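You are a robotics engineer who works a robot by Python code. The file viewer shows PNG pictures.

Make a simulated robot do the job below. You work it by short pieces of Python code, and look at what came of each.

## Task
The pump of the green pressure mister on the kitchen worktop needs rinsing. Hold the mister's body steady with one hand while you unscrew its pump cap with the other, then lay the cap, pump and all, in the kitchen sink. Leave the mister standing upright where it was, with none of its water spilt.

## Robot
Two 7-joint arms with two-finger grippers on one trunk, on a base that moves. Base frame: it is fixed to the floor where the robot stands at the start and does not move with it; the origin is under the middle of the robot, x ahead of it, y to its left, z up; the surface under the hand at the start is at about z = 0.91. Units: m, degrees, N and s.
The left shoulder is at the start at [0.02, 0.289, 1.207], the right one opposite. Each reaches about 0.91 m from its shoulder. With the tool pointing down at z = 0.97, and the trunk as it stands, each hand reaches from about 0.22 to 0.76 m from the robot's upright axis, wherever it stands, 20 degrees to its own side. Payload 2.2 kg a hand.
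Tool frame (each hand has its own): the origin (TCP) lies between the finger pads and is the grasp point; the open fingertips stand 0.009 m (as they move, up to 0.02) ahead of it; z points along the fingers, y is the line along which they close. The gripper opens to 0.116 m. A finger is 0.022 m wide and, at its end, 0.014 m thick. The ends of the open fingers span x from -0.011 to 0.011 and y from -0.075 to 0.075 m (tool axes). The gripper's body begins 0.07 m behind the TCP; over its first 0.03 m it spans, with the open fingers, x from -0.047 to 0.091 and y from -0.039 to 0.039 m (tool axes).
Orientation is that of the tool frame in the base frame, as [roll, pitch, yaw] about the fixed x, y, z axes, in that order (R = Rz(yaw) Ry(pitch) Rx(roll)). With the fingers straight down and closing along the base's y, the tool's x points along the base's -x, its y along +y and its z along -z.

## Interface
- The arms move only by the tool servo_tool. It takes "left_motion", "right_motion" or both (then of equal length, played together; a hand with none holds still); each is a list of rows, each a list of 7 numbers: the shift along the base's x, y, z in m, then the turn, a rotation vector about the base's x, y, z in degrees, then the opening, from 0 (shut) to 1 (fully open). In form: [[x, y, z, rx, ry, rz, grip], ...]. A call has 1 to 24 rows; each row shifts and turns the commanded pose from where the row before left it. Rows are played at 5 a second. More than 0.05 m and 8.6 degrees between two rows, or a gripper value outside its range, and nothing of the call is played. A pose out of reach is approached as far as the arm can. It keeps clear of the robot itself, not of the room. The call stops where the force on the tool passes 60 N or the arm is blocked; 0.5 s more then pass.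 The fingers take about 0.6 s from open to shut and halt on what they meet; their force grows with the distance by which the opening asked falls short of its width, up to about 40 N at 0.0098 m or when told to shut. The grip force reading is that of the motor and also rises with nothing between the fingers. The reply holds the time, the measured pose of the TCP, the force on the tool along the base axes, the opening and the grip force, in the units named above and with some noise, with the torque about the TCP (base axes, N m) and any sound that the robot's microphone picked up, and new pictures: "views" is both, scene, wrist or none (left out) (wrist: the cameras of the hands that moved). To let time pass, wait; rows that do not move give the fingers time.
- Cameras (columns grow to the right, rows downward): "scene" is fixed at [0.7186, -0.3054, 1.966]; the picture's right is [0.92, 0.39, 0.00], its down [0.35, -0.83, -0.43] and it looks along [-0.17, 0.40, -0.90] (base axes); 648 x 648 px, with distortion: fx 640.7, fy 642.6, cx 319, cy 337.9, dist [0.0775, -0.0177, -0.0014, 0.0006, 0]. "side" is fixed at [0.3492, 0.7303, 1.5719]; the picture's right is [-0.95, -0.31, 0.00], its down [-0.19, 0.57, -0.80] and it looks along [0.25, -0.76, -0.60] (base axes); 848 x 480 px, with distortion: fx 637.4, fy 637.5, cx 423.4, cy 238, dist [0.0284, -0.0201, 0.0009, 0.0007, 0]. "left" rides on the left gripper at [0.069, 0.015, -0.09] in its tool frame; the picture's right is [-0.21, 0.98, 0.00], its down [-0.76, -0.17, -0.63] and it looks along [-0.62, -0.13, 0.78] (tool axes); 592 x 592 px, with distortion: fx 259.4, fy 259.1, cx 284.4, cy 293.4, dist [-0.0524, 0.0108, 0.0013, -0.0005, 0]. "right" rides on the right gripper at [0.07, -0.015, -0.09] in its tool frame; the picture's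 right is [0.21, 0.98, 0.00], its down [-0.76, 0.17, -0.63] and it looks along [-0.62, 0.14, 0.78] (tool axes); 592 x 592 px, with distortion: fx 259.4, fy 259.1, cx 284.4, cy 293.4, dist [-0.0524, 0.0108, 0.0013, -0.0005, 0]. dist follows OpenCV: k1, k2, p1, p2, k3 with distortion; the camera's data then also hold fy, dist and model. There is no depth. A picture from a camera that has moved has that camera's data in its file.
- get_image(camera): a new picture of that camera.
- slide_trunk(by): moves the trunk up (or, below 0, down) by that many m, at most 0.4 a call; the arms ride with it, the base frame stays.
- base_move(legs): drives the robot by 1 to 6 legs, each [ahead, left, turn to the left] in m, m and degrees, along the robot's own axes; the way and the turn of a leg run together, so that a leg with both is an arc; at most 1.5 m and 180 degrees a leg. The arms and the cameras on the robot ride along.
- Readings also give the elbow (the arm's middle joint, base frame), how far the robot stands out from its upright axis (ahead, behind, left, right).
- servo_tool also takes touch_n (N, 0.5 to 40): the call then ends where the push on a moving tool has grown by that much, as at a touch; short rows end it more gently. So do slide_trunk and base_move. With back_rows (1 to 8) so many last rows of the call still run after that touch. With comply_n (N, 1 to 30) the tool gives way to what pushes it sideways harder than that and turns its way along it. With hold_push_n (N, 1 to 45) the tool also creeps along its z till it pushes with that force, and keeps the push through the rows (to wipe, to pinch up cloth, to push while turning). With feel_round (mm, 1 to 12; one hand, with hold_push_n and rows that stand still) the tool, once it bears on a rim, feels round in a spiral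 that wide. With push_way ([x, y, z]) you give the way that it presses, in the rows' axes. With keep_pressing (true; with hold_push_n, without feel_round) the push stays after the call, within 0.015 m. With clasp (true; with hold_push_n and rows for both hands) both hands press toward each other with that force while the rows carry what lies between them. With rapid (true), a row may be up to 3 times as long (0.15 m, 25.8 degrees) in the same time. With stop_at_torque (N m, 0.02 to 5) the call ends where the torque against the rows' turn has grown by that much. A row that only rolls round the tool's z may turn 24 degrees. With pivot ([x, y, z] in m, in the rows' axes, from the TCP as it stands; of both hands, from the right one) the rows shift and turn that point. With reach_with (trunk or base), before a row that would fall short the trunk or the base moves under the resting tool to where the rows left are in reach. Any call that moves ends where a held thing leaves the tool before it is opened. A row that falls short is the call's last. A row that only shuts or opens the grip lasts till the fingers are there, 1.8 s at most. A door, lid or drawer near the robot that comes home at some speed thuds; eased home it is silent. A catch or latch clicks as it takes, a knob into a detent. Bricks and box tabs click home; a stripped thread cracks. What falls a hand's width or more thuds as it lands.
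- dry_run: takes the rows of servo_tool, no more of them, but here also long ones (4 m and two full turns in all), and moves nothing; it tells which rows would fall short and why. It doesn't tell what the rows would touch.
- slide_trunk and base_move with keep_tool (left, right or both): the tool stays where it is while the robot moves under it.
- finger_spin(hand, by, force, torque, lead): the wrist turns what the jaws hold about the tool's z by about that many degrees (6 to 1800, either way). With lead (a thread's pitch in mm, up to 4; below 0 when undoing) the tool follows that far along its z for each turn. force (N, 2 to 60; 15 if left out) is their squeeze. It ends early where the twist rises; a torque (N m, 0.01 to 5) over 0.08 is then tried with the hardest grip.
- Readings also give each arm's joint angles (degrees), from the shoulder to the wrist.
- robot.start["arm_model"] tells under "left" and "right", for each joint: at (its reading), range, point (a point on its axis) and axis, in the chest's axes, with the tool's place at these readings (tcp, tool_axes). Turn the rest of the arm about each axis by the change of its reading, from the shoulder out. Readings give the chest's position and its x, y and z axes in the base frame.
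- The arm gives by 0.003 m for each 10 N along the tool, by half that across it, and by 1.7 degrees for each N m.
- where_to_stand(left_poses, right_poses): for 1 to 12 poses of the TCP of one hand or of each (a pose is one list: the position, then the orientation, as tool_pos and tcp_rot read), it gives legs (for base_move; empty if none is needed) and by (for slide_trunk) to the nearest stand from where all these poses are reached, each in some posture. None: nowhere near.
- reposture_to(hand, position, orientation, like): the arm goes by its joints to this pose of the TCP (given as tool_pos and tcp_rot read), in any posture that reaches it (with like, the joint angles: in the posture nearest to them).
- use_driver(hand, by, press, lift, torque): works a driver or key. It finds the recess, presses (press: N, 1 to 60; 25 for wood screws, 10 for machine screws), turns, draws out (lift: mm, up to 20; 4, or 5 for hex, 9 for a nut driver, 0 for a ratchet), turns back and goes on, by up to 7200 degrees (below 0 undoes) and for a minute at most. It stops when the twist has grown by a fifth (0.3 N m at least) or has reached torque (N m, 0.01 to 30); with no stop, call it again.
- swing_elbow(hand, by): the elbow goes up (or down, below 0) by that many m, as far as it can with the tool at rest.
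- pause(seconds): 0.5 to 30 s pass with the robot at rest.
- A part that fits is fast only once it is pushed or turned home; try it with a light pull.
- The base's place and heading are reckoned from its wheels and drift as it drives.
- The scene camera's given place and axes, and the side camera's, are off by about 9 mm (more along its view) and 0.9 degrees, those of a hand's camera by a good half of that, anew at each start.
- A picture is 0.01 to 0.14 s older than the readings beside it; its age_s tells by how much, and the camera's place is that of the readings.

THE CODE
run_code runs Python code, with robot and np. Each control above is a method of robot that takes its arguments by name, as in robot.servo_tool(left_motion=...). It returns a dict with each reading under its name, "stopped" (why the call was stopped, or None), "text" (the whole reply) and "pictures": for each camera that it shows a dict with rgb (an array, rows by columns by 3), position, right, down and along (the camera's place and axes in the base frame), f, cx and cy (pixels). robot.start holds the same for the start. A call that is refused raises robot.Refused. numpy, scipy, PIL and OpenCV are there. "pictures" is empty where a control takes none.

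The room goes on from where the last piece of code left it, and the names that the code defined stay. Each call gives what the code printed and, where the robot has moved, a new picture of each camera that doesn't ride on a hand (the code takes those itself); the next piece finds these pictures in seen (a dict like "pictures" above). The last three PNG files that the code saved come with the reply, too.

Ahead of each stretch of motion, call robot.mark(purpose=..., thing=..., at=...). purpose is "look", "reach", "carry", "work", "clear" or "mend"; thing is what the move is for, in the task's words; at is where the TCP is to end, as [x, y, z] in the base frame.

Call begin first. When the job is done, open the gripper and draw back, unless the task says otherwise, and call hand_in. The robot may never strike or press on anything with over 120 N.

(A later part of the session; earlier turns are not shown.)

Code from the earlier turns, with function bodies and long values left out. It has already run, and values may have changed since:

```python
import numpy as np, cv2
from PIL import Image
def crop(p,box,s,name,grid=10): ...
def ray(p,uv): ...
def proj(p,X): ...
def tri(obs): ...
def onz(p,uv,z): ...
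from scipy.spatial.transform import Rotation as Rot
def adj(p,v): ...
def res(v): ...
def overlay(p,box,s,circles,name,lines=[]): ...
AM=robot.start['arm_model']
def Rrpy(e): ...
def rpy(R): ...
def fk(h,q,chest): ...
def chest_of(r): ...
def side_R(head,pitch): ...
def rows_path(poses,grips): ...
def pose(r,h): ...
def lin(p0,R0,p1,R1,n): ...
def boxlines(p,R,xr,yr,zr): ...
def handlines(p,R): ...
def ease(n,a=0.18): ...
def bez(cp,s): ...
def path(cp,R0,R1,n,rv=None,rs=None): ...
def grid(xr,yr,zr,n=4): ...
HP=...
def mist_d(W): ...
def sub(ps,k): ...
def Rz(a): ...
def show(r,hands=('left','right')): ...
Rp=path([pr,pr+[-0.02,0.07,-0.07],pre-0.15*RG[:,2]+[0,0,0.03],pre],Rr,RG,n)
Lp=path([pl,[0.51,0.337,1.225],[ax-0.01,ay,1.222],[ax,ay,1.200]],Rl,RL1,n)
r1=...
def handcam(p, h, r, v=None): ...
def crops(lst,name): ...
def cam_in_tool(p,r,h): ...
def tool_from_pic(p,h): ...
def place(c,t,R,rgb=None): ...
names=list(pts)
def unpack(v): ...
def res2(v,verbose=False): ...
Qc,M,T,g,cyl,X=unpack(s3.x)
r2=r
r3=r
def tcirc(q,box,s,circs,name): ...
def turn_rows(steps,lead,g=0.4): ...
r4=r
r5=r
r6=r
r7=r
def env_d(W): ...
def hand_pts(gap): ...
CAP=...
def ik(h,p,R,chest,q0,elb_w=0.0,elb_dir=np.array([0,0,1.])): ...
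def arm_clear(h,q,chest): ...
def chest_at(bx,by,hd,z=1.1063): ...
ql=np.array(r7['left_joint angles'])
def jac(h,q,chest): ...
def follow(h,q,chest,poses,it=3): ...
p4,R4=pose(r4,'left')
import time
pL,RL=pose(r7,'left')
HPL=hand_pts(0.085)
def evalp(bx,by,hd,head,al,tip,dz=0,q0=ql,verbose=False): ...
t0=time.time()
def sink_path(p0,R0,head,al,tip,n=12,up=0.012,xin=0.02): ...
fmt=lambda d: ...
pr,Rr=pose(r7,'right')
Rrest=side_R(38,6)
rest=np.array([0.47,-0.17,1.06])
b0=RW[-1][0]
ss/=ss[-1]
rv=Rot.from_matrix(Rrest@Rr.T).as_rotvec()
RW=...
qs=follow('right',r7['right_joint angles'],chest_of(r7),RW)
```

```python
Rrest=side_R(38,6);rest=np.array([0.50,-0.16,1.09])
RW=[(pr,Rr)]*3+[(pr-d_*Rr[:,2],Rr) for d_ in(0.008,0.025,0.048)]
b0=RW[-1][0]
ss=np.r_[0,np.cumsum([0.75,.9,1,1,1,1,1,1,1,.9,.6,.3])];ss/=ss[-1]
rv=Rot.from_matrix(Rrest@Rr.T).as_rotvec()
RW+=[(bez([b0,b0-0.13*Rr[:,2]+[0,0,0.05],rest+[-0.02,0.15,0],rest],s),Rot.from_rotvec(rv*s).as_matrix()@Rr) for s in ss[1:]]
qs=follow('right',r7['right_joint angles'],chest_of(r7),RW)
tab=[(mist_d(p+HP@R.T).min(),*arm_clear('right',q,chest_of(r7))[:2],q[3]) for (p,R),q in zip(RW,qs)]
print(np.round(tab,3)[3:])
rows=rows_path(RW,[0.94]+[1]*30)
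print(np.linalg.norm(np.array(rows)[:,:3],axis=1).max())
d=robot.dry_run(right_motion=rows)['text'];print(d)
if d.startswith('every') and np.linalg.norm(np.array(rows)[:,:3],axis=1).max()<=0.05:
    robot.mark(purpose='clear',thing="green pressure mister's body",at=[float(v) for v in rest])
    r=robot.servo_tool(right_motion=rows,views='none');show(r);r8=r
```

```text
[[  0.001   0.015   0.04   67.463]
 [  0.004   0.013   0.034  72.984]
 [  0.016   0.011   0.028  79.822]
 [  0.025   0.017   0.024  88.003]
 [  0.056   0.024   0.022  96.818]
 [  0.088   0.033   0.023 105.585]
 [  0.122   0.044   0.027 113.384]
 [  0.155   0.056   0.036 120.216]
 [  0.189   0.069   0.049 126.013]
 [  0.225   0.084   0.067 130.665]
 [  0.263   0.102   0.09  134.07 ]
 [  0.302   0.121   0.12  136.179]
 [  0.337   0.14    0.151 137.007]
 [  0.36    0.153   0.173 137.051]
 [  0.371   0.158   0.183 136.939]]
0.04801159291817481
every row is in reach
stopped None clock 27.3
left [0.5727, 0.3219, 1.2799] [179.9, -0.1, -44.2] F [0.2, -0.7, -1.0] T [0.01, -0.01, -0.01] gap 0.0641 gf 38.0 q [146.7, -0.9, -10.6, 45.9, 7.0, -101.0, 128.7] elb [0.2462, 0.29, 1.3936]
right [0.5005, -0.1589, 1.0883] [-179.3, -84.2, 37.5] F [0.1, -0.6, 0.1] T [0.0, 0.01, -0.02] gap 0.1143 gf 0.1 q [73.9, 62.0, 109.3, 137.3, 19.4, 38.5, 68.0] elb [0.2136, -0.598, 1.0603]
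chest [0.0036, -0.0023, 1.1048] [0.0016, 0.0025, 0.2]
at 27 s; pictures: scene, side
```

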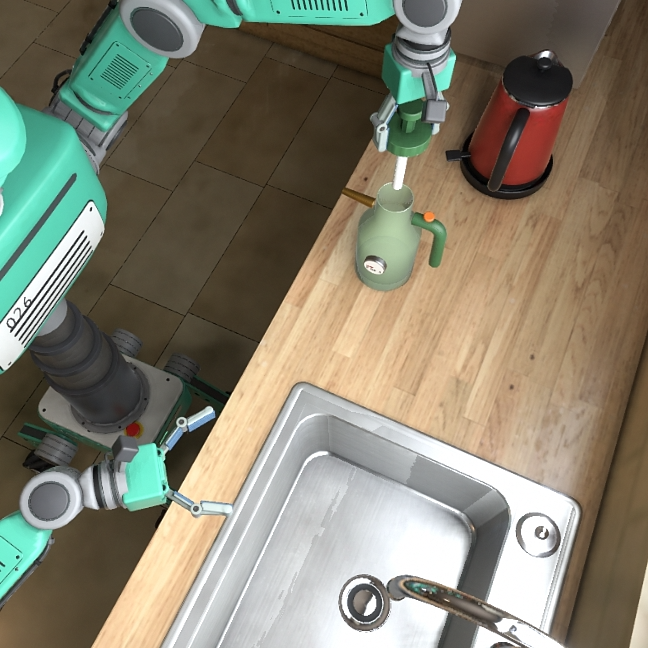

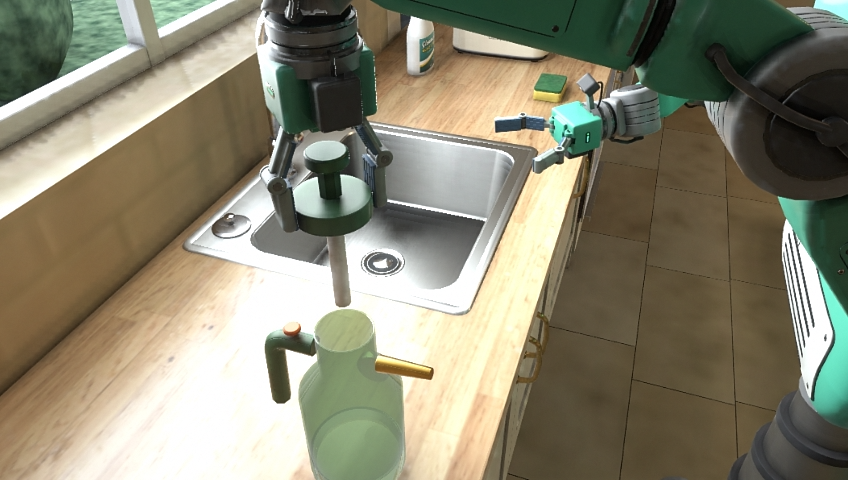

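```python
pL,RL=pose(r8,'left');ql=np.array(r8['left_joint angles'])
for base in [(0.08,-0.45,0),(0.10,-0.45,0),(0.08,-0.49,0),(0.10,-0.49,0)]:
    for head,al,tip in [(-92,22,(0.70,-0.40)),(-96,22,(0.68,-0.40)),(-96,20,(0.68,-0.40))]:
        print(base,head,al,tip,fmt(evalp(*base,head,al,tip,0,ql)))
def ony(p,uv,y):
    o,d=ray(p,uv);return o+d*(y-o[1])/d[1]
for uv in [(364,89),(360,50),(345,20),(320,3),(280,5),(262,35)]: print(ony(Qc['side'],uv,-0.2175))
for uv in [(500,470),(570,270),(600,150)]: print('floor/cab',onz(Qc['side'],uv,0.1))
print('plinth',onz(Qc['left1'],(150,292),0.0),onz(Qc['left1'],(330,292),0.0))
```

```text
(0.08, -0.45, 0) -92 22 (0.7, -0.4) {'fore': 0.02, 'upper': 0.093, 'hand': 0.064, 'cap': 0.025, 'err': 0.0, 'q': [87.0, 21.0, 38.0, 49.0, 29.0, -67.0, 55.0], 'elb': [0.44, -0.048, 1.065]}
(0.08, -0.45, 0) -96 22 (0.68, -0.4) {'fore': 0.021, 'upper': 0.093, 'hand': 0.065, 'cap': 0.025, 'err': 0.0, 'q': [87.0, 21.0, 37.0, 48.0, 28.0, -70.0, 54.0], 'elb': [0.441, -0.052, 1.065]}
(0.08, -0.45, 0) -96 20 (0.68, -0.4) {'fore': 0.012, 'upper': 0.081, 'hand': 0.067, 'cap': 0.025, 'err': 0.0, 'q': [85.0, 21.0, 38.0, 46.0, 28.0, -73.0, 54.0], 'elb': [0.44, -0.054, 1.053]}
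(0.1, -0.45, 0) -92 22 (0.7, -0.4) {'fore': 0.029, 'upper': 0.106, 'hand': 0.061, 'cap': 0.025, 'err': 0.0, 'q': [89.0, 25.0, 39.0, 57.0, 28.0, -63.0, 53.0], 'elb': [0.454, -0.029, 1.078]}
(0.1, -0.45, 0) -96 22 (0.68, -0.4) {'fore': 0.031, 'upper': 0.107, 'hand': 0.061, 'cap': 0.025, 'err': 0.0, 'q': [89.0, 24.0, 38.0, 57.0, 27.0, -66.0, 52.0], 'elb': [0.456, -0.033, 1.079]}
(0.1, -0.45, 0) -96 20 (0.68, -0.4) {'fore': 0.022, 'upper': 0.096, 'hand': 0.063, 'cap': 0.025, 'err': 0.0, 'q': [87.0, 24.0, 39.0, 54.0, 27.0, -68.0, 52.0], 'elb': [0.455, -0.034, 1.068]}
(0.08, -0.49, 0) -92 22 (0.7, -0.4) {'fore': 0.018, 'upper': 0.09, 'hand': 0.058, 'cap': 0.025, 'err': 0.0, 'q': [86.0, 24.0, 37.0, 46.0, 29.0, -72.0, 55.0], 'elb': [0.435, -0.075, 1.062]}
(0.08, -0.49, 0) -96 22 (0.68, -0.4) {'fore': 0.019, 'upper': 0.09, 'hand': 0.054, 'cap': 0.025, 'err': 0.0, 'q': [86.0, 23.0, 36.0, 45.0, 27.0, -75.0, 54.0], 'elb': [0.436, -0.078, 1.062]}
(0.08, -0.49, 0) -96 20 (0.68, -0.4) {'fore': 0.009, 'upper': 0.077, 'hand': 0.056, 'cap': 0.025, 'err': 0.0, 'q': [84.0, 23.0, 37.0, 43.0, 28.0, -77.0, 53.0], 'elb': [0.435, -0.081, 1.049]}
(0.1, -0.49, 0) -92 22 (0.7, -0.4) {'fore': 0.027, 'upper': 0.105, 'hand': 0.054, 'cap': 0.025, 'err': 0.0, 'q': [89.0, 27.0, 37.0, 55.0, 27.0, -67.0, 53.0], 'elb': [0.448, -0.055, 1.077]}
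(0.1, -0.49, 0) -96 22 (0.68, -0.4) {'fore': 0.028, 'upper': 0.106, 'hand': 0.051, 'cap': 0.025, 'err': 0.0, 'q': [89.0, 26.0, 36.0, 54.0, 26.0, -70.0, 52.0], 'elb': [0.45, -0.059, 1.078]}
(0.1, -0.49, 0) -96 20 (0.68, -0.4) {'fore': 0.02, 'upper': 0.095, 'hand': 0.052, 'cap': 0.025, 'err': 0.0, 'q': [87.0, 26.0, 37.0, 52.0, 27.0, -73.0, 51.0], 'elb': [0.449, -0.06, 1.067]}
[ 0.7813 -0.2175  1.1165]
[ 0.784  -0.2175  1.1843]
[ 0.8069 -0.2175  1.2308]
[ 0.8487 -0.2175  1.2536]
[ 0.9222 -0.2175  1.2434]
[ 0.9652 -0.2175  1.189 ]
floor/cab [ 0.4801 -0.248   0.1   ]
floor/cab [ 0.424  -1.1106  0.1   ]
floor/cab [ 0.418  -2.0313  0.1   ]
plinth [-0.3895  1.2175  0.    ] [-0.4048  0.0552  0.    ]
at 27 s; pictures: none, as the robot has not moved
```

```python
robot.mark(purpose='carry',thing="pump cap",at=[float(v) for v in pL+[0.108,-0.45,0]])
r=robot.base_move(legs=[[0.106,-0.45,0]]);show(r);r9=r
print([l for l in r['text'].split('\n') if not l.startswith(('left_','right_','chest'))])
P9={h:robot.get_image(camera=h)['pictures'][h] for h in('left','right')}
Image.fromarray(P9['left']['rgb']).save('left.png');Image.fromarray(P9['right']['rgb']).save('right.png')
```

```text
stopped None clock 30.7
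left [0.675, -0.128, 1.28] [179.9, -0.2, -44.6] F [0.4, 0.2, 0.3] T [0.03, 0.03, 0.02] gap 0.0641 gf 37.6 q [146.7, -0.9, -10.6, 45.9, 7.0, -101.0, 128.7] elb [0.3468, -0.1582, 1.3926]
right [0.6006, -0.6103, 1.0901] [-179.4, -84.4, 37.2] F [0.6, -0.4, 0.5] T [0.02, -0.04, -0.02] gap 0.1143 gf 0.0 q [73.9, 62.2, 109.3, 137.3, 19.4, 38.3, 68.0] elb [0.3096, -1.0471, 1.0614]
chest [0.1051, -0.4489, 1.1056] [0.1047, -0.4475, -0.3]
['clock: 30.7', 'trunk travel left (down, up): [-0.25, 0.24]', 'robot x, y, heading: [0.1047, -0.4475, -0.3]', 'stands out: [0.634, 0.3, 0.368, 0.67]']
at 31 s; pictures: scene, side, left.png, right.png
```

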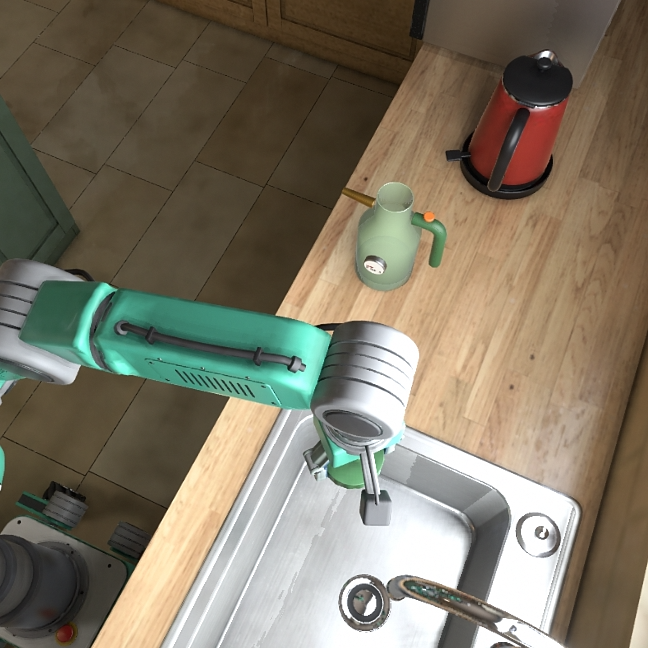

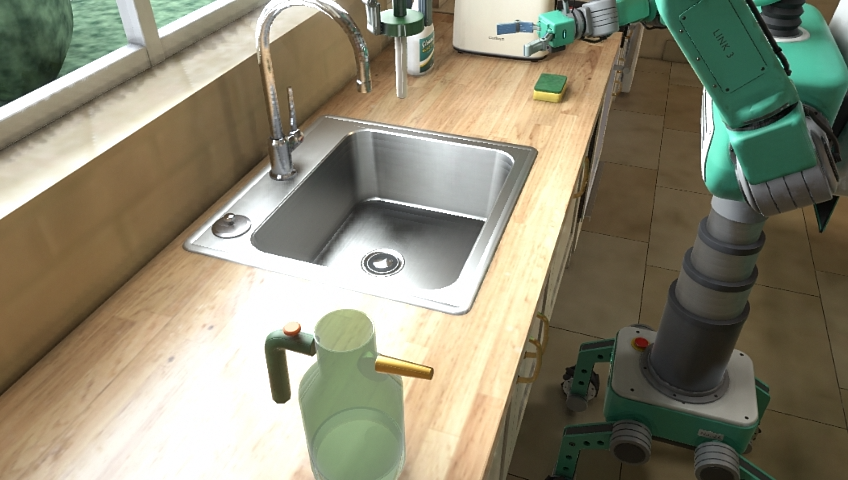

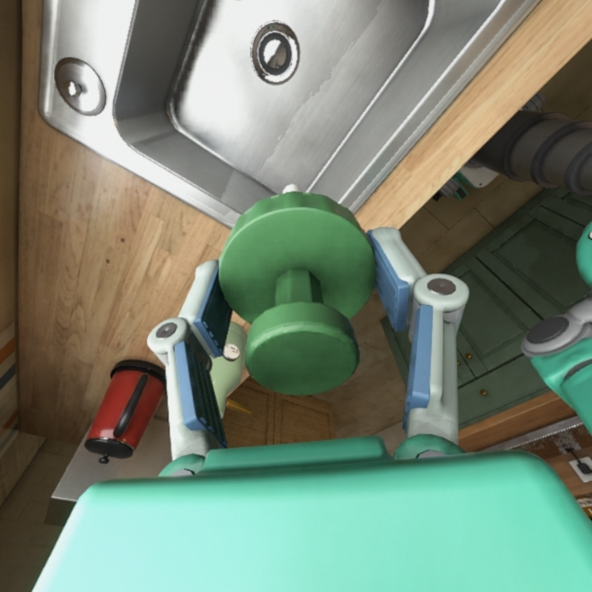

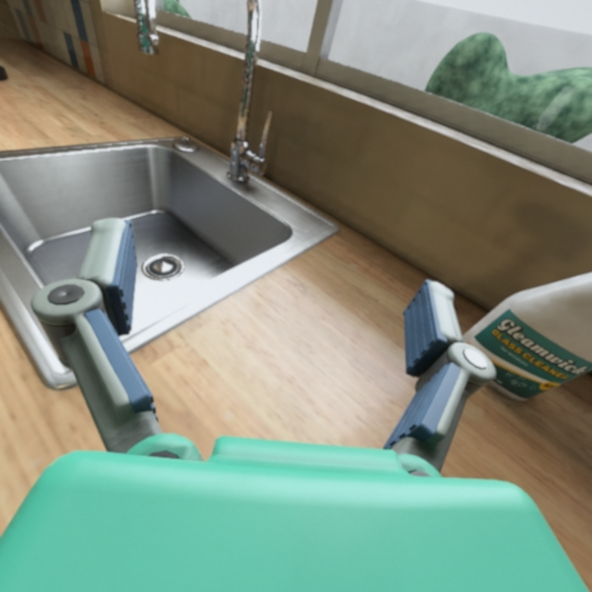

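```python
XL=dict(zip(names,X))
Q9={h:place(M[h],*tool_from_pic(P9[h],h),P9[h]['rgb']) for h in('left','right')}
for h,k,uv in [('left','drain',(275.5,52.5)),('left','plug',(73.5,90)),('right','drain',(163,266))]:
    print(h,k,onz(Q9[h],uv,XL[k][2])-XL[k])
print('drain tri',tri([(Q9['left'],(275.5,52.5)),(Q9['right'],(163,266))]))
print('tube tip px',proj(Qc['side'],pose(r9,'left')[0]+[0,0,-0.124]),'seen about (401.5,95)')
print('tap tip',proj(Q9['right'],[0.7813,-0.2175,1.1165]))
p9,R9=pose(r9,'left');ch=chest_of(r9)
def check(ps,q0,gap=0.085,pr_=True):
    qs=follow('left',q0,ch,ps,3);H=hand_pts(gap)
    for (p,R),q in zip(ps,qs):
        c=arm_clear('left',q,ch)
        if pr_:print(p.round(3),(p-0.208*R[:,2]).round(3),'fore %.3f up %.3f hand %.3f cap %.3f capz %.3f'%(c[0],c[1],env_d(p+H@R.T).min(),env_d(p+CAP@R.T).min(),(p+CAP@R.T)[:,2].min()),c[2].round(3),q.round())
    return qs
SP=sink_path(p9,R9,-95,22,(0.688,-0.395),n=22,up=0.02)
qs=check(SP,r9['left_joint angles'])
rows=np.array(rows_path(SP,[0.4]*30));print(np.linalg.norm(rows[:,:3],axis=1).max(),np.linalg.norm(rows[:,3:6],axis=1).max())
```

```text
left drain [-0.0027  0.0008  0.    ]
left plug [-0.0054  0.0048  0.    ]
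right drain [-0.0021  0.0075  0.    ]
drain tri (array([ 0.7613, -0.2188,  0.7422]), [array([0.3, 0.6]), array([ 0.5, -0.1])])
tube tip px [[404.1292  96.9318]] seen about (401.5,95)
tap tip [[151.3782  52.7777]]
[ 0.675 -0.128  1.28 ] [ 0.675 -0.127  1.488] fore 0.231 up 0.292 hand 0.116 cap 0.117 capz 1.156 [ 0.354 -0.162  1.39 ] [ 146.   -1.  -11.   45.    7. -101.  129.]
[ 0.676 -0.127  1.266] [ 0.675 -0.125  1.474] fore 0.221 up 0.292 hand 0.107 cap 0.111 capz 1.142 [ 0.349 -0.161  1.394] [147.  -0. -10.  48.   7. -98. 125.]
[ 0.678 -0.125  1.244] [ 0.675 -0.12   1.452] fore 0.204 up 0.293 hand 0.095 cap 0.102 capz 1.120 [ 0.344 -0.158  1.398] [148.   0.  -9.  54.   6. -93. 121.]
[ 0.681 -0.124  1.212] [ 0.676 -0.115  1.42 ] fore 0.183 up 0.293 hand 0.083 cap 0.093 capz 1.088 [ 0.341 -0.152  1.4  ] [148.   1.  -7.  60.   5. -87. 114.]
[ 0.683 -0.123  1.178] [ 0.677 -0.109  1.385] fore 0.161 up 0.293 hand 0.075 cap 0.088 capz 1.053 [ 0.342 -0.143  1.399] [148.   3.  -5.  66.   5. -81. 108.]
[ 0.687 -0.129  1.144] [ 0.679 -0.105  1.35 ] fore 0.143 up 0.292 hand 0.067 cap 0.079 capz 1.020 [ 0.345 -0.131  1.395] [147.   5.  -3.  70.   5. -75. 102.]
[ 0.688 -0.137  1.111] [ 0.681 -0.101  1.316] fore 0.129 up 0.292 hand 0.063 cap 0.074 capz 0.988 [ 0.352 -0.117  1.388] [146.   7.  -0.  73.   5. -71.  96.]
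[ 0.689 -0.145  1.08 ] [ 0.683 -0.097  1.283] fore 0.117 up 0.290 hand 0.063 cap 0.075 capz 0.958 [ 0.36  -0.104  1.379] [144.  10.   2.  76.   5. -67.  91.]
[ 0.688 -0.153  1.05 ] [ 0.686 -0.095  1.25 ] fore 0.105 up 0.288 hand 0.060 cap 0.086 capz 0.929 [ 0.37  -0.091  1.367] [141.  12.   4.  78.   5. -64.  87.]
[ 0.687 -0.168  1.023] [ 0.689 -0.092  1.217] fore 0.096 up 0.285 hand 0.060 cap 0.099 capz 0.905 [ 0.38  -0.076  1.352] [139.  15.   7.  79.   6. -62.  82.]
[ 0.686 -0.182  0.999] [ 0.692 -0.091  1.186] fore 0.091 up 0.280 hand 0.061 cap 0.117 capz 0.884 [ 0.391 -0.062  1.335] [135.  17.  10.  79.   8. -61.  79.]
[ 0.685 -0.196  0.976] [ 0.695 -0.089  1.154] fore 0.089 up 0.273 hand 0.064 cap 0.114 capz 0.866 [ 0.401 -0.05   1.315] [132.  19.  13.  79.   9. -59.  76.]
[ 0.687 -0.21   0.955] [ 0.698 -0.089  1.124] fore 0.087 up 0.265 hand 0.066 cap 0.109 capz 0.851 [ 0.411 -0.04   1.295] [128.  21.  16.  79.  12. -58.  73.]
[ 0.689 -0.223  0.937] [ 0.701 -0.088  1.094] fore 0.087 up 0.254 hand 0.073 cap 0.108 capz 0.838 [ 0.42  -0.03   1.273] [124.  23.  19.  78.  14. -57.  71.]
[ 0.691 -0.236  0.92 ] [ 0.704 -0.088  1.066] fore 0.092 up 0.242 hand 0.075 cap 0.106 capz 0.828 [ 0.429 -0.023  1.25 ] [120.  25.  22.  77.  16. -57.  68.]
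[ 0.692 -0.247  0.905] [ 0.706 -0.088  1.037] fore 0.102 up 0.228 hand 0.079 cap 0.087 capz 0.820 [ 0.436 -0.016  1.226] [116.  26.  25.  75.  18. -57.  65.]
[ 0.694 -0.258  0.892] [ 0.709 -0.088  1.01 ] fore 0.088 up 0.212 hand 0.079 cap 0.070 capz 0.815 [ 0.442 -0.012  1.202] [111.  27.  28.  73.  20. -58.  63.]
[ 0.695 -0.267  0.88 ] [ 0.711 -0.088  0.983] fore 0.072 up 0.194 hand 0.079 cap 0.056 capz 0.811 [ 0.447 -0.009  1.178] [107.  28.  31.  71.  23. -60.  60.]
[ 0.696 -0.272  0.863] [ 0.713 -0.088  0.958] fore 0.059 up 0.177 hand 0.079 cap 0.047 capz 0.800 [ 0.451 -0.01   1.156] [103.  28.  33.  69.  24. -61.  58.]
[ 0.697 -0.277  0.848] [ 0.714 -0.088  0.933] fore 0.049 up 0.159 hand 0.079 cap 0.039 capz 0.790 [ 0.454 -0.012  1.135] [ 99.  27.  35.  66.  25. -62.  56.]
[ 0.698 -0.28   0.832] [ 0.715 -0.088  0.912] fore 0.041 up 0.144 hand 0.078 cap 0.035 capz 0.778 [ 0.457 -0.016  1.117] [ 96.  27.  37.  64.  26. -63.  55.]
[ 0.698 -0.28   0.818] [ 0.715 -0.088  0.897] fore 0.037 up 0.133 hand 0.077 cap 0.033 capz 0.765 [ 0.458 -0.019  1.105] [ 94.  26.  37.  62.  27. -64.  54.]
[ 0.698 -0.28   0.81 ] [ 0.715 -0.088  0.888] fore 0.034 up 0.126 hand 0.077 cap 0.032 capz 0.757 [ 0.459 -0.021  1.098] [ 93.  26.  37.  61.  27. -64.  53.]
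0.03499605155087154 7.043882413230098
at 31 s; pictures: none, as the robot has not moved
```

```python
SP=sink_path(p9,R9,-95,22,(0.686,-0.390),n=22,up=0.02)
rows=rows_path(SP,[0.4]*30)
d=robot.dry_run(left_motion=rows)['text'];print(d)
if d.startswith('every'):
    robot.mark(purpose='carry',thing="pump cap",at=[float(v) for v in SP[-1][0]-[0,0,0.02]])
    r=robot.servo_tool(left_motion=rows,views='wrist');show(r);r10=r
    Image.fromarray(r['pictures']['left']['rgb']).save('left.png')
    Image.fromarray(robot.get_image(camera='right')['pictures']['right']['rgb']).save('right.png')
```

```text
every row is in reach
stopped None clock 36.2
left [0.6952, -0.2738, 0.8091] [-179.7, -68.1, -95.2] F [0.2, 0.3, 0.5] T [0.0, -0.01, 0.01] gap 0.0641 gf 38.0 q [93.9, 26.8, 35.9, 62.8, 27.8, -63.9, 51.7] elb [0.454, -0.0119, 1.1033]
right [0.5993, -0.6081, 1.09] [-179.8, -84.2, 37.6] F [-0.3, -0.1, 0.2] T [-0.02, 0.02, 0.03] gap 0.1143 gf 0.1 q [73.9, 62.2, 109.3, 137.4, 19.4, 38.3, 68.0] elb [0.3073, -1.0451, 1.0644]
chest [0.1049, -0.4475, 1.1055] [0.1047, -0.4471, -0.3]
at 36 s; pictures: scene, side, left.png, right.png
```

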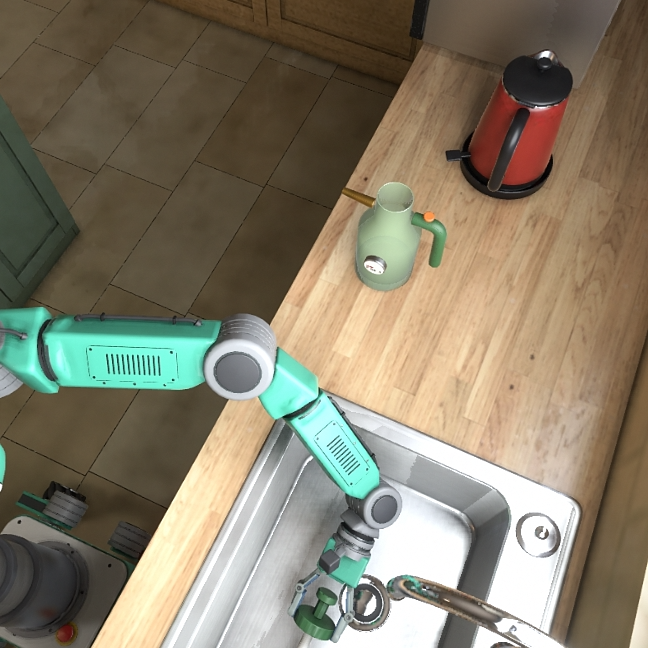

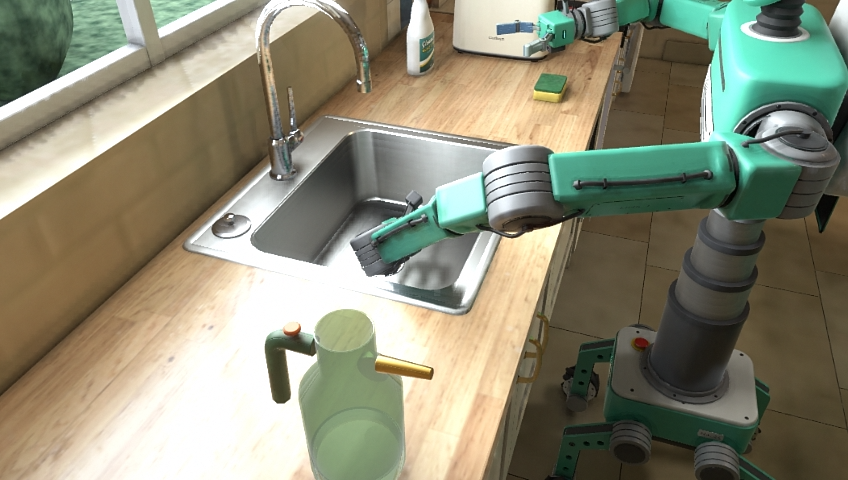

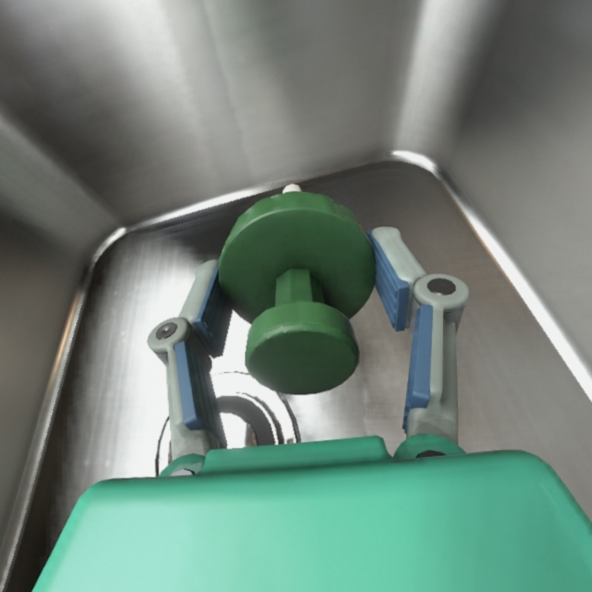

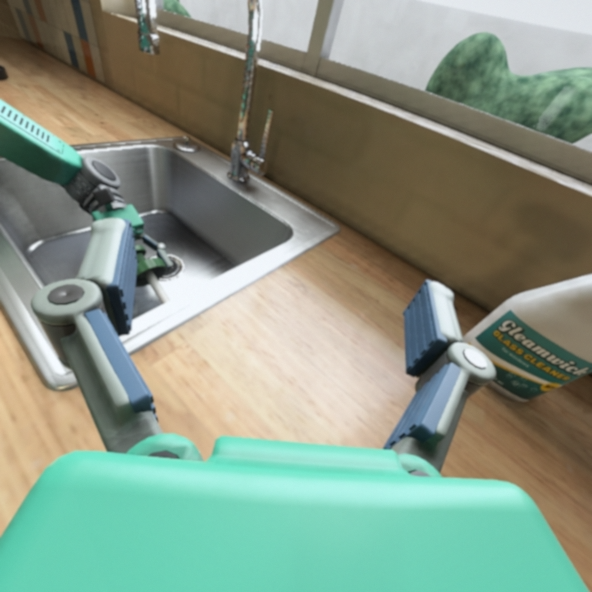

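```python
p10,R10=pose(r10,'left')
check([(p10-[0,0,z],R10) for z in(0,0.02,0.036)],r10['left_joint angles'])
rows=[[0,0,-0.005,0,0,0,0.4]]*3+[[0,0,-0.003,0,0,0,0.4]]*7
r=robot.servo_tool(left_motion=rows,touch_n=3.5,views='wrist');show(r,('left',));r11=r
print([l for l in r['text'].split('\n') if not l.startswith(('left_','right_','chest'))])
Image.fromarray(r['pictures']['left']['rgb']).save('left.png')
crop(robot.get_image(camera='right')['pictures']['right'],(0,90,240,330),4,'right.png',grid=20)
```

```text
[ 0.695 -0.274  0.809] [ 0.712 -0.082  0.887] fore 0.028 up 0.128 hand 0.074 cap 0.038 capz 0.756 [ 0.458 -0.018  1.1  ] [ 93.  26.  36.  61.  28. -65.  52.]
[ 0.695 -0.274  0.789] [ 0.712 -0.082  0.867] fore 0.023 up 0.112 hand 0.072 cap 0.037 capz 0.736 [ 0.46  -0.024  1.084] [ 90.  25.  36.  58.  28. -65.  51.]
[ 0.695 -0.274  0.773] [ 0.712 -0.082  0.851] fore 0.020 up 0.098 hand 0.071 cap 0.036 capz 0.720 [ 0.461 -0.029  1.07 ] [ 88.  25.  37.  56.  28. -66.  50.]
stopped stopped in row 6 (left hand): the force on the tool changed by as much as was asked; the commanded pose now lies on the row's line, as far along as the tool got clock 38.0
left [0.6967, -0.2718, 0.7914] [-179.5, -68.4, -95.4] F [1.5, 1.0, 0.9] T [-0.09, 0.0, 0.06] gap 0.0641 gf 38.1 q [91.3, 26.0, 36.2, 60.2, 28.2, -64.6, 50.7] elb [0.4586, -0.0187, 1.0916]
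chest [0.1048, -0.4475, 1.1056] [0.1047, -0.4471, -0.3]
['clock: 38.0', "left joints allow a turn about the tool's z of: [250.0, -130.0]", 'trunk travel left (down, up): [-0.25, 0.24]', 'robot x, y, heading: [0.1047, -0.4471, -0.3]', 'stands out: [0.667, 0.299, 0.51, 0.669]', "stopped in row 6 (left hand): the force on the tool changed by as much as was asked; the commanded pose now lies on the row's line, as far along as the tool got"]
at 38 s; pictures: scene, side, left.png, right.png
```

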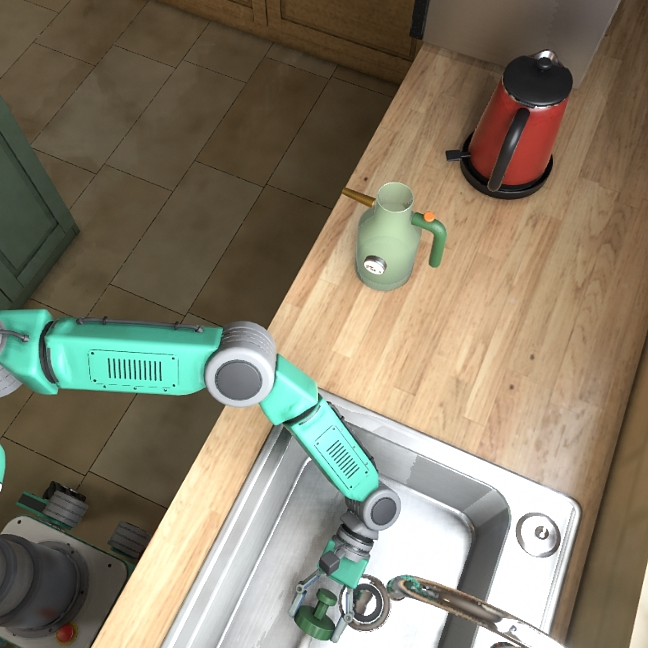

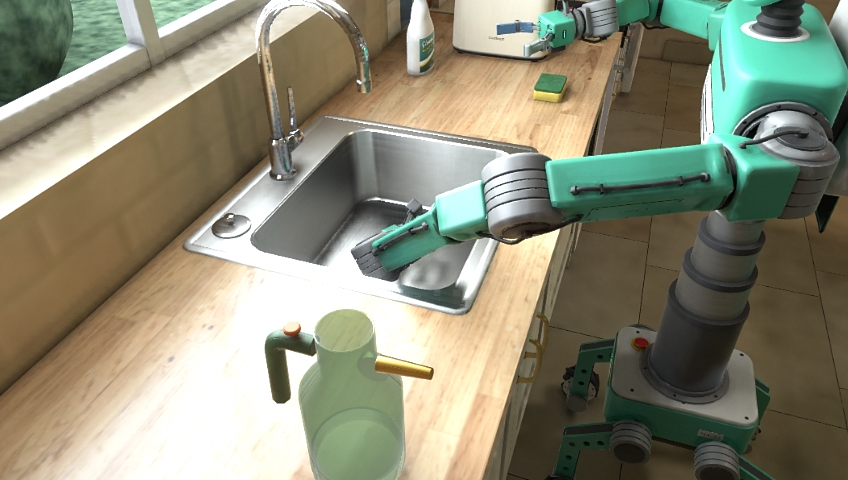

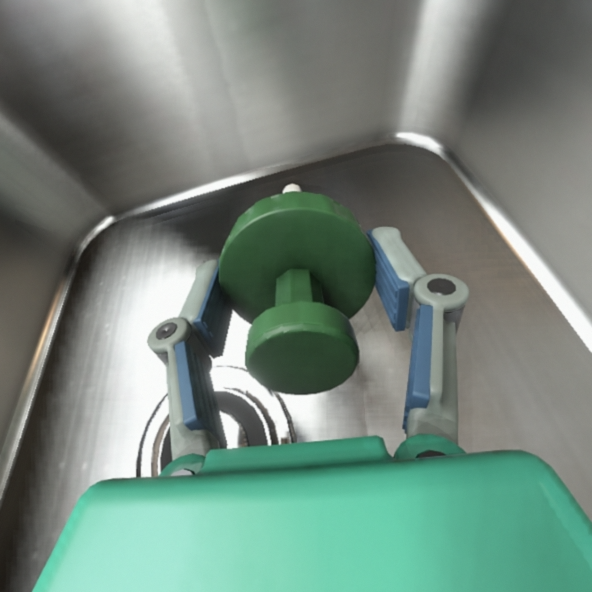

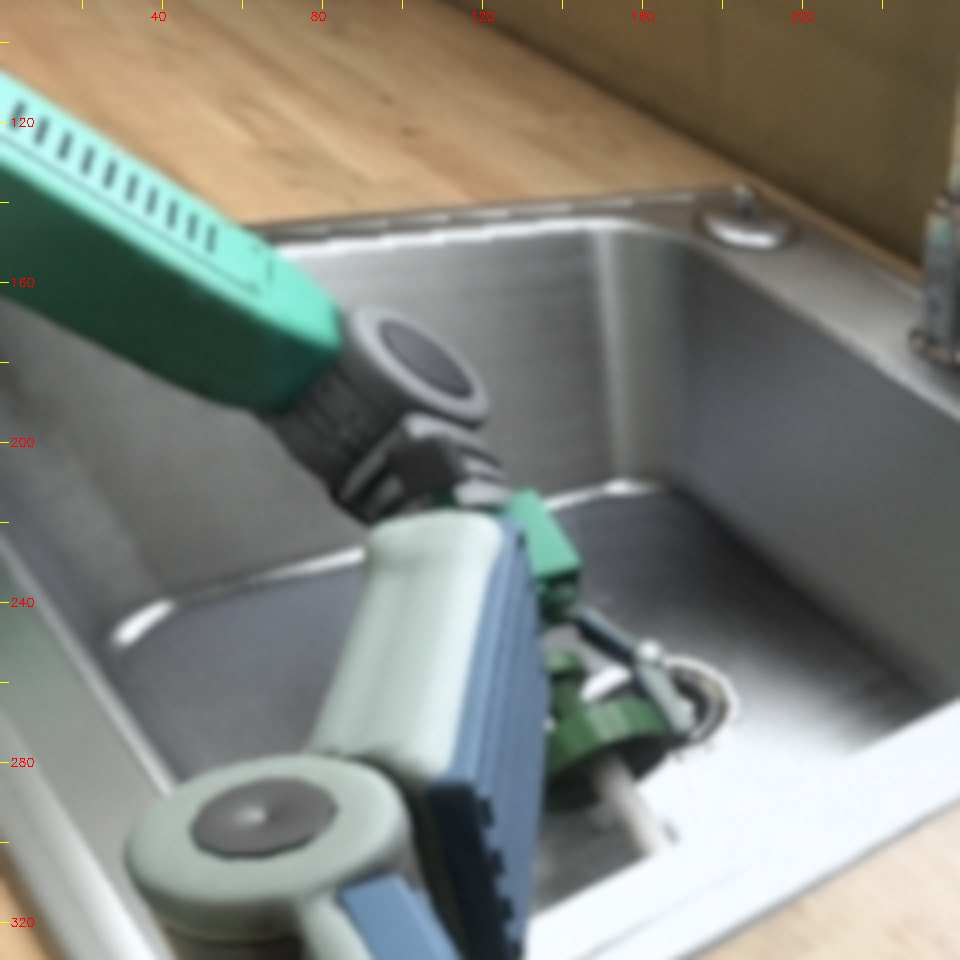

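```python
p11,R11=pose(r11,'left')
robot.mark(purpose='carry',thing="pump cap",at=[float(v) for v in p11-[0,0,0.013]])
rows=[[0,0,-0.001,0,0,0,0.535],[0,0,-0.002,0,0,0,0.535],[0,0,-0.003,0,0,0,0.535],[0,0,-0.003,0,0,0,0.535],[0,0,-0.002,0,0,0,0.535],[0,0,-0.002,0,0,0,0.535]]
r=robot.servo_tool(left_motion=rows,touch_n=6,views='wrist');show(r,('left',));r12=r
print([l for l in r['text'].split('\n') if not l.startswith(('left_','right_','chest'))])
Image.fromarray(r['pictures']['left']['rgb']).save('left.png')
crop(robot.get_image(camera='right')['pictures']['right'],(0,90,240,330),4,'right.png',grid=20)
```

```text
stopped None clock 39.5
left [0.697, -0.2736, 0.7794] [179.7, -68.4, -94.7] F [0.3, 0.4, 2.0] T [-0.21, 0.03, -0.03] gap 0.0647 gf 17.8 q [89.4, 25.2, 36.4, 58.0, 28.4, -65.4, 50.4] elb [0.4553, -0.022, 1.0778]
chest [0.1046, -0.4474, 1.1056] [0.1047, -0.4471, -0.3]
['clock: 39.5', "left joints allow a turn about the tool's z of: [250.0, -130.0]", 'trunk travel left (down, up): [-0.25, 0.24]', 'robot x, y, heading: [0.1047, -0.4471, -0.3]', 'stands out: [0.668, 0.299, 0.505, 0.669]']
at 39 s; pictures: scene, side, left.png, right.png
```

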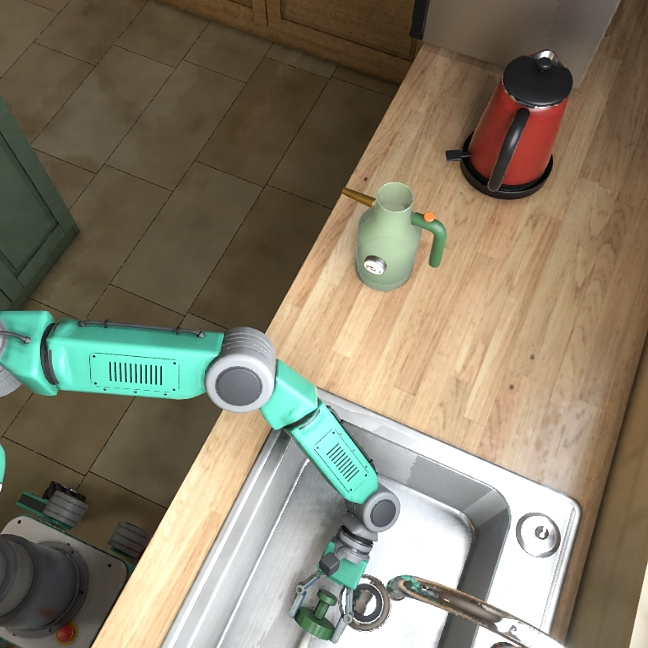

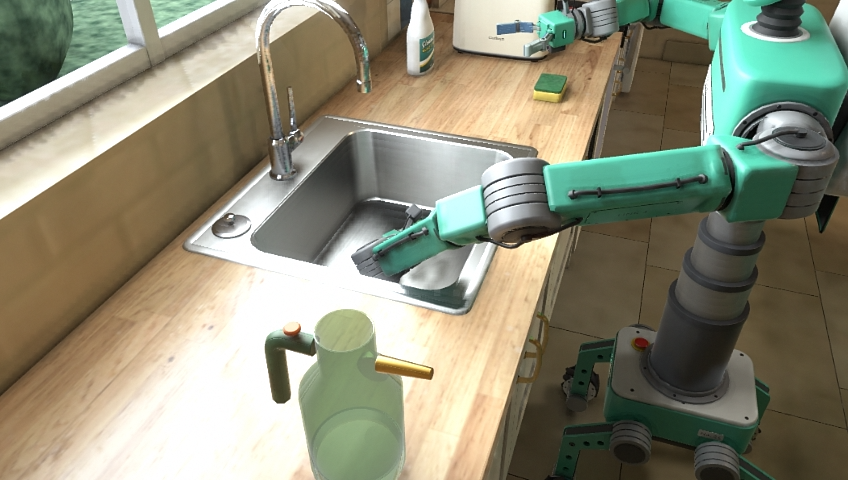

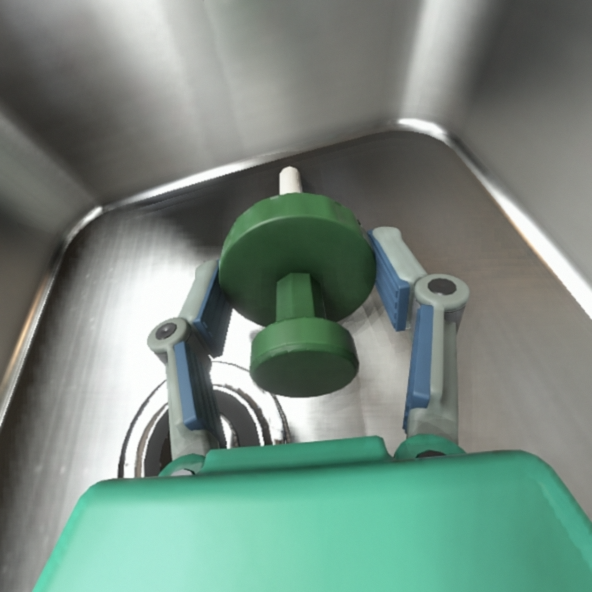

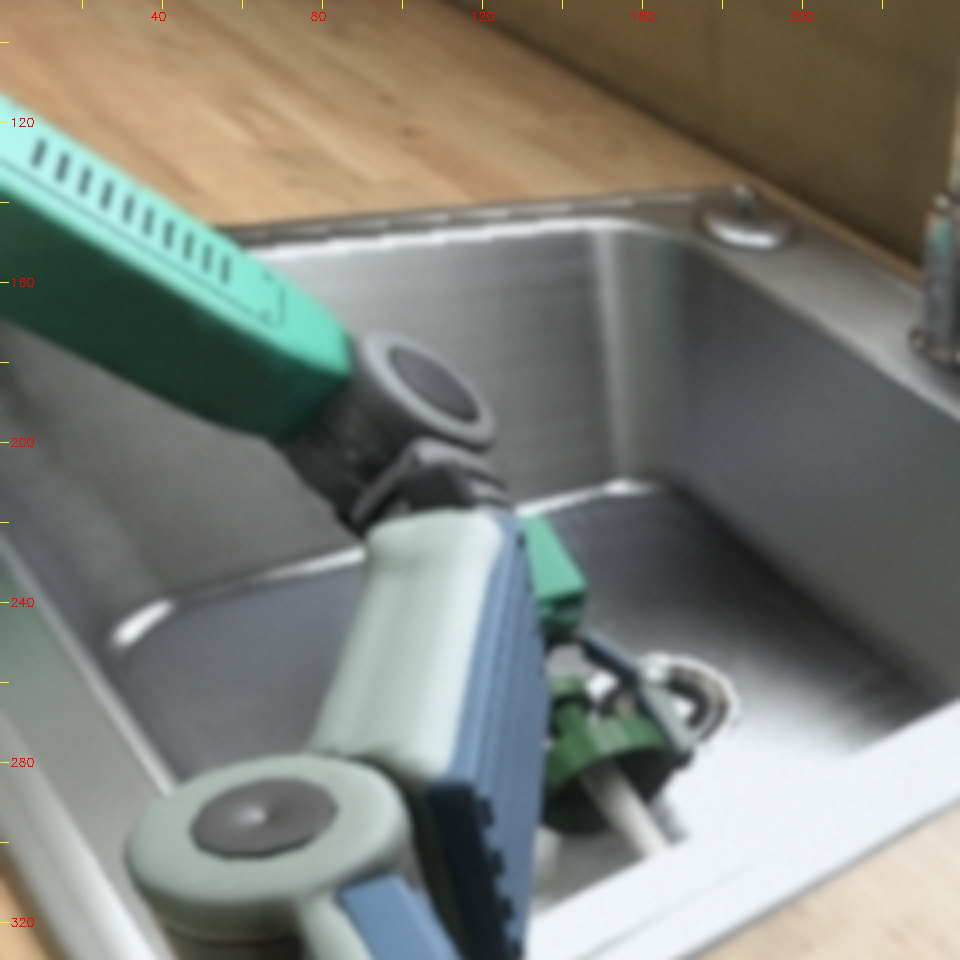

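```python
p12,R12=pose(r12,'left')
endp=np.array([0.60,-0.22,1.05]);Rend=side_R(-85,30)
WP=[(p12,R12)]*3+path([p12,p12+[0,0,0.14],p12+[-0.02,0.02,0.22],endp],R12,Rend,13)[1:]
qs=check(WP[2:],r12['left_joint angles'],gap=0.105)
rows=rows_path(WP,[0.62,0.85]+[0.9]*30)
d=robot.dry_run(left_motion=rows)['text'];print(d,np.linalg.norm(np.array(rows)[:,:3],axis=1).max())
ok=min(arm_clear('left',q,ch)[0] for q in qs)>0.012 and min(env_d(p+hand_pts(.105)@R.T).min() for p,R in WP)>0.012
if d.startswith('every') and ok:
    robot.mark(purpose='clear',thing="pump cap",at=[float(v) for v in endp])
    r=robot.servo_tool(left_motion=rows,views='wrist');show(r);r13=r
    print([l for l in r['text'].split('\n') if not l.startswith(('left_','right_','chest'))])
    Image.fromarray(r['pictures']['left']['rgb']).save('left.png')
    crop(robot.get_image(camera='right')['pictures']['right'],(0,90,240,330),4,'right.png',grid=20)
```

```text
[ 0.697 -0.274  0.779] [ 0.714 -0.081  0.856] fore 0.021 up 0.101 hand 0.063 cap 0.036 capz 0.727 [ 0.461 -0.029  1.073] [ 88.  25.  36.  56.  28. -67.  51.]
[ 0.697 -0.274  0.796] [ 0.713 -0.081  0.873] fore 0.025 up 0.117 hand 0.064 cap 0.038 capz 0.742 [ 0.46  -0.023  1.089] [ 91.  26.  36.  59.  28. -65.  52.]
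[ 0.696 -0.273  0.826] [ 0.709 -0.081  0.905] fore 0.034 up 0.144 hand 0.066 cap 0.041 capz 0.771 [ 0.455 -0.012  1.117] [ 96.  27.  35.  64.  28. -63.  53.]
[ 0.694 -0.271  0.857] [ 0.704 -0.08   0.939] fore 0.045 up 0.168 hand 0.067 cap 0.045 capz 0.801 [ 0.449 -0.003  1.145] [101.  29.  34.  69.  28. -61.  55.]
[ 0.691 -0.269  0.886] [ 0.699 -0.079  0.97 ] fore 0.057 up 0.189 hand 0.066 cap 0.050 capz 0.828 [0.441 0.006 1.17 ] [106.  30.  33.  74.  27. -59.  57.]
[ 0.687 -0.266  0.912] [ 0.691 -0.077  0.999] fore 0.073 up 0.208 hand 0.064 cap 0.056 capz 0.854 [0.431 0.014 1.194] [110.  32.  32.  78.  27. -57.  59.]
[ 0.681 -0.262  0.937] [ 0.683 -0.074  1.026] fore 0.091 up 0.225 hand 0.060 cap 0.062 capz 0.877 [0.42  0.021 1.215] [115.  33.  31.  81.  26. -56.  61.]
[ 0.673 -0.257  0.959] [ 0.672 -0.07   1.051] fore 0.110 up 0.239 hand 0.059 cap 0.069 capz 0.898 [0.407 0.029 1.234] [119.  34.  29.  85.  26. -55.  63.]
[ 0.664 -0.252  0.98 ] [ 0.66  -0.066  1.074] fore 0.128 up 0.252 hand 0.065 cap 0.078 capz 0.917 [0.393 0.036 1.252] [123.  36.  28.  88.  25. -54.  65.]
[ 0.653 -0.245  0.999] [ 0.646 -0.061  1.095] fore 0.140 up 0.264 hand 0.074 cap 0.090 capz 0.934 [0.377 0.044 1.269] [128.  37.  26.  91.  25. -52.  67.]
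[ 0.64  -0.239  1.016] [ 0.631 -0.056  1.114] fore 0.154 up 0.274 hand 0.083 cap 0.101 capz 0.950 [0.36  0.052 1.284] [132.  38.  24.  95.  24. -51.  68.]
[ 0.624 -0.231  1.031] [ 0.612 -0.05   1.132] fore 0.171 up 0.282 hand 0.086 cap 0.096 capz 0.964 [0.34  0.06  1.299] [137.  40.  22.  99.  23. -50.  70.]
[ 0.609 -0.224  1.044] [ 0.594 -0.044  1.147] fore 0.188 up 0.288 hand 0.096 cap 0.093 capz 0.976 [0.321 0.068 1.31 ] [142.  41.  19. 102.  22. -49.  71.]
[ 0.6  -0.22  1.05] [ 0.584 -0.041  1.154] fore 0.193 up 0.290 hand 0.102 cap 0.092 capz 0.982 [0.31  0.072 1.316] [144.  42.  18. 104.  21. -49.  72.]
every row is in reach 0.031296082587479235
stopped None clock 43.7
left [0.5994, -0.2206, 1.0487] [-179.8, -59.7, -85.0] F [0.5, 0.8, 0.6] T [0.0, -0.02, 0.04] gap 0.1029 gf 0.1 q [145.3, 41.0, 16.9, 105.3, 22.6, -48.3, 71.4] elb [0.3063, 0.07, 1.3198]
right [0.5989, -0.6077, 1.0902] [179.9, -84.2, 37.9] F [-0.9, -0.6, 0.9] T [-0.01, 0.01, -0.01] gap 0.1143 gf 0.0 q [73.8, 62.2, 109.3, 137.2, 19.4, 38.2, 68.0] elb [0.3053, -1.0447, 1.0611]
chest [0.1038, -0.4467, 1.1056] [0.1047, -0.4471, -0.3]
['clock: 43.7', "left joints allow a turn about the tool's z of: [290.0, -130.0]", 'trunk travel left (down, up): [-0.25, 0.24]', 'robot x, y, heading: [0.1047, -0.4471, -0.3]', 'stands out: [0.567, 0.3, 0.602, 0.668]']
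at 44 s; pictures: scene, side, left.png, right.png
```

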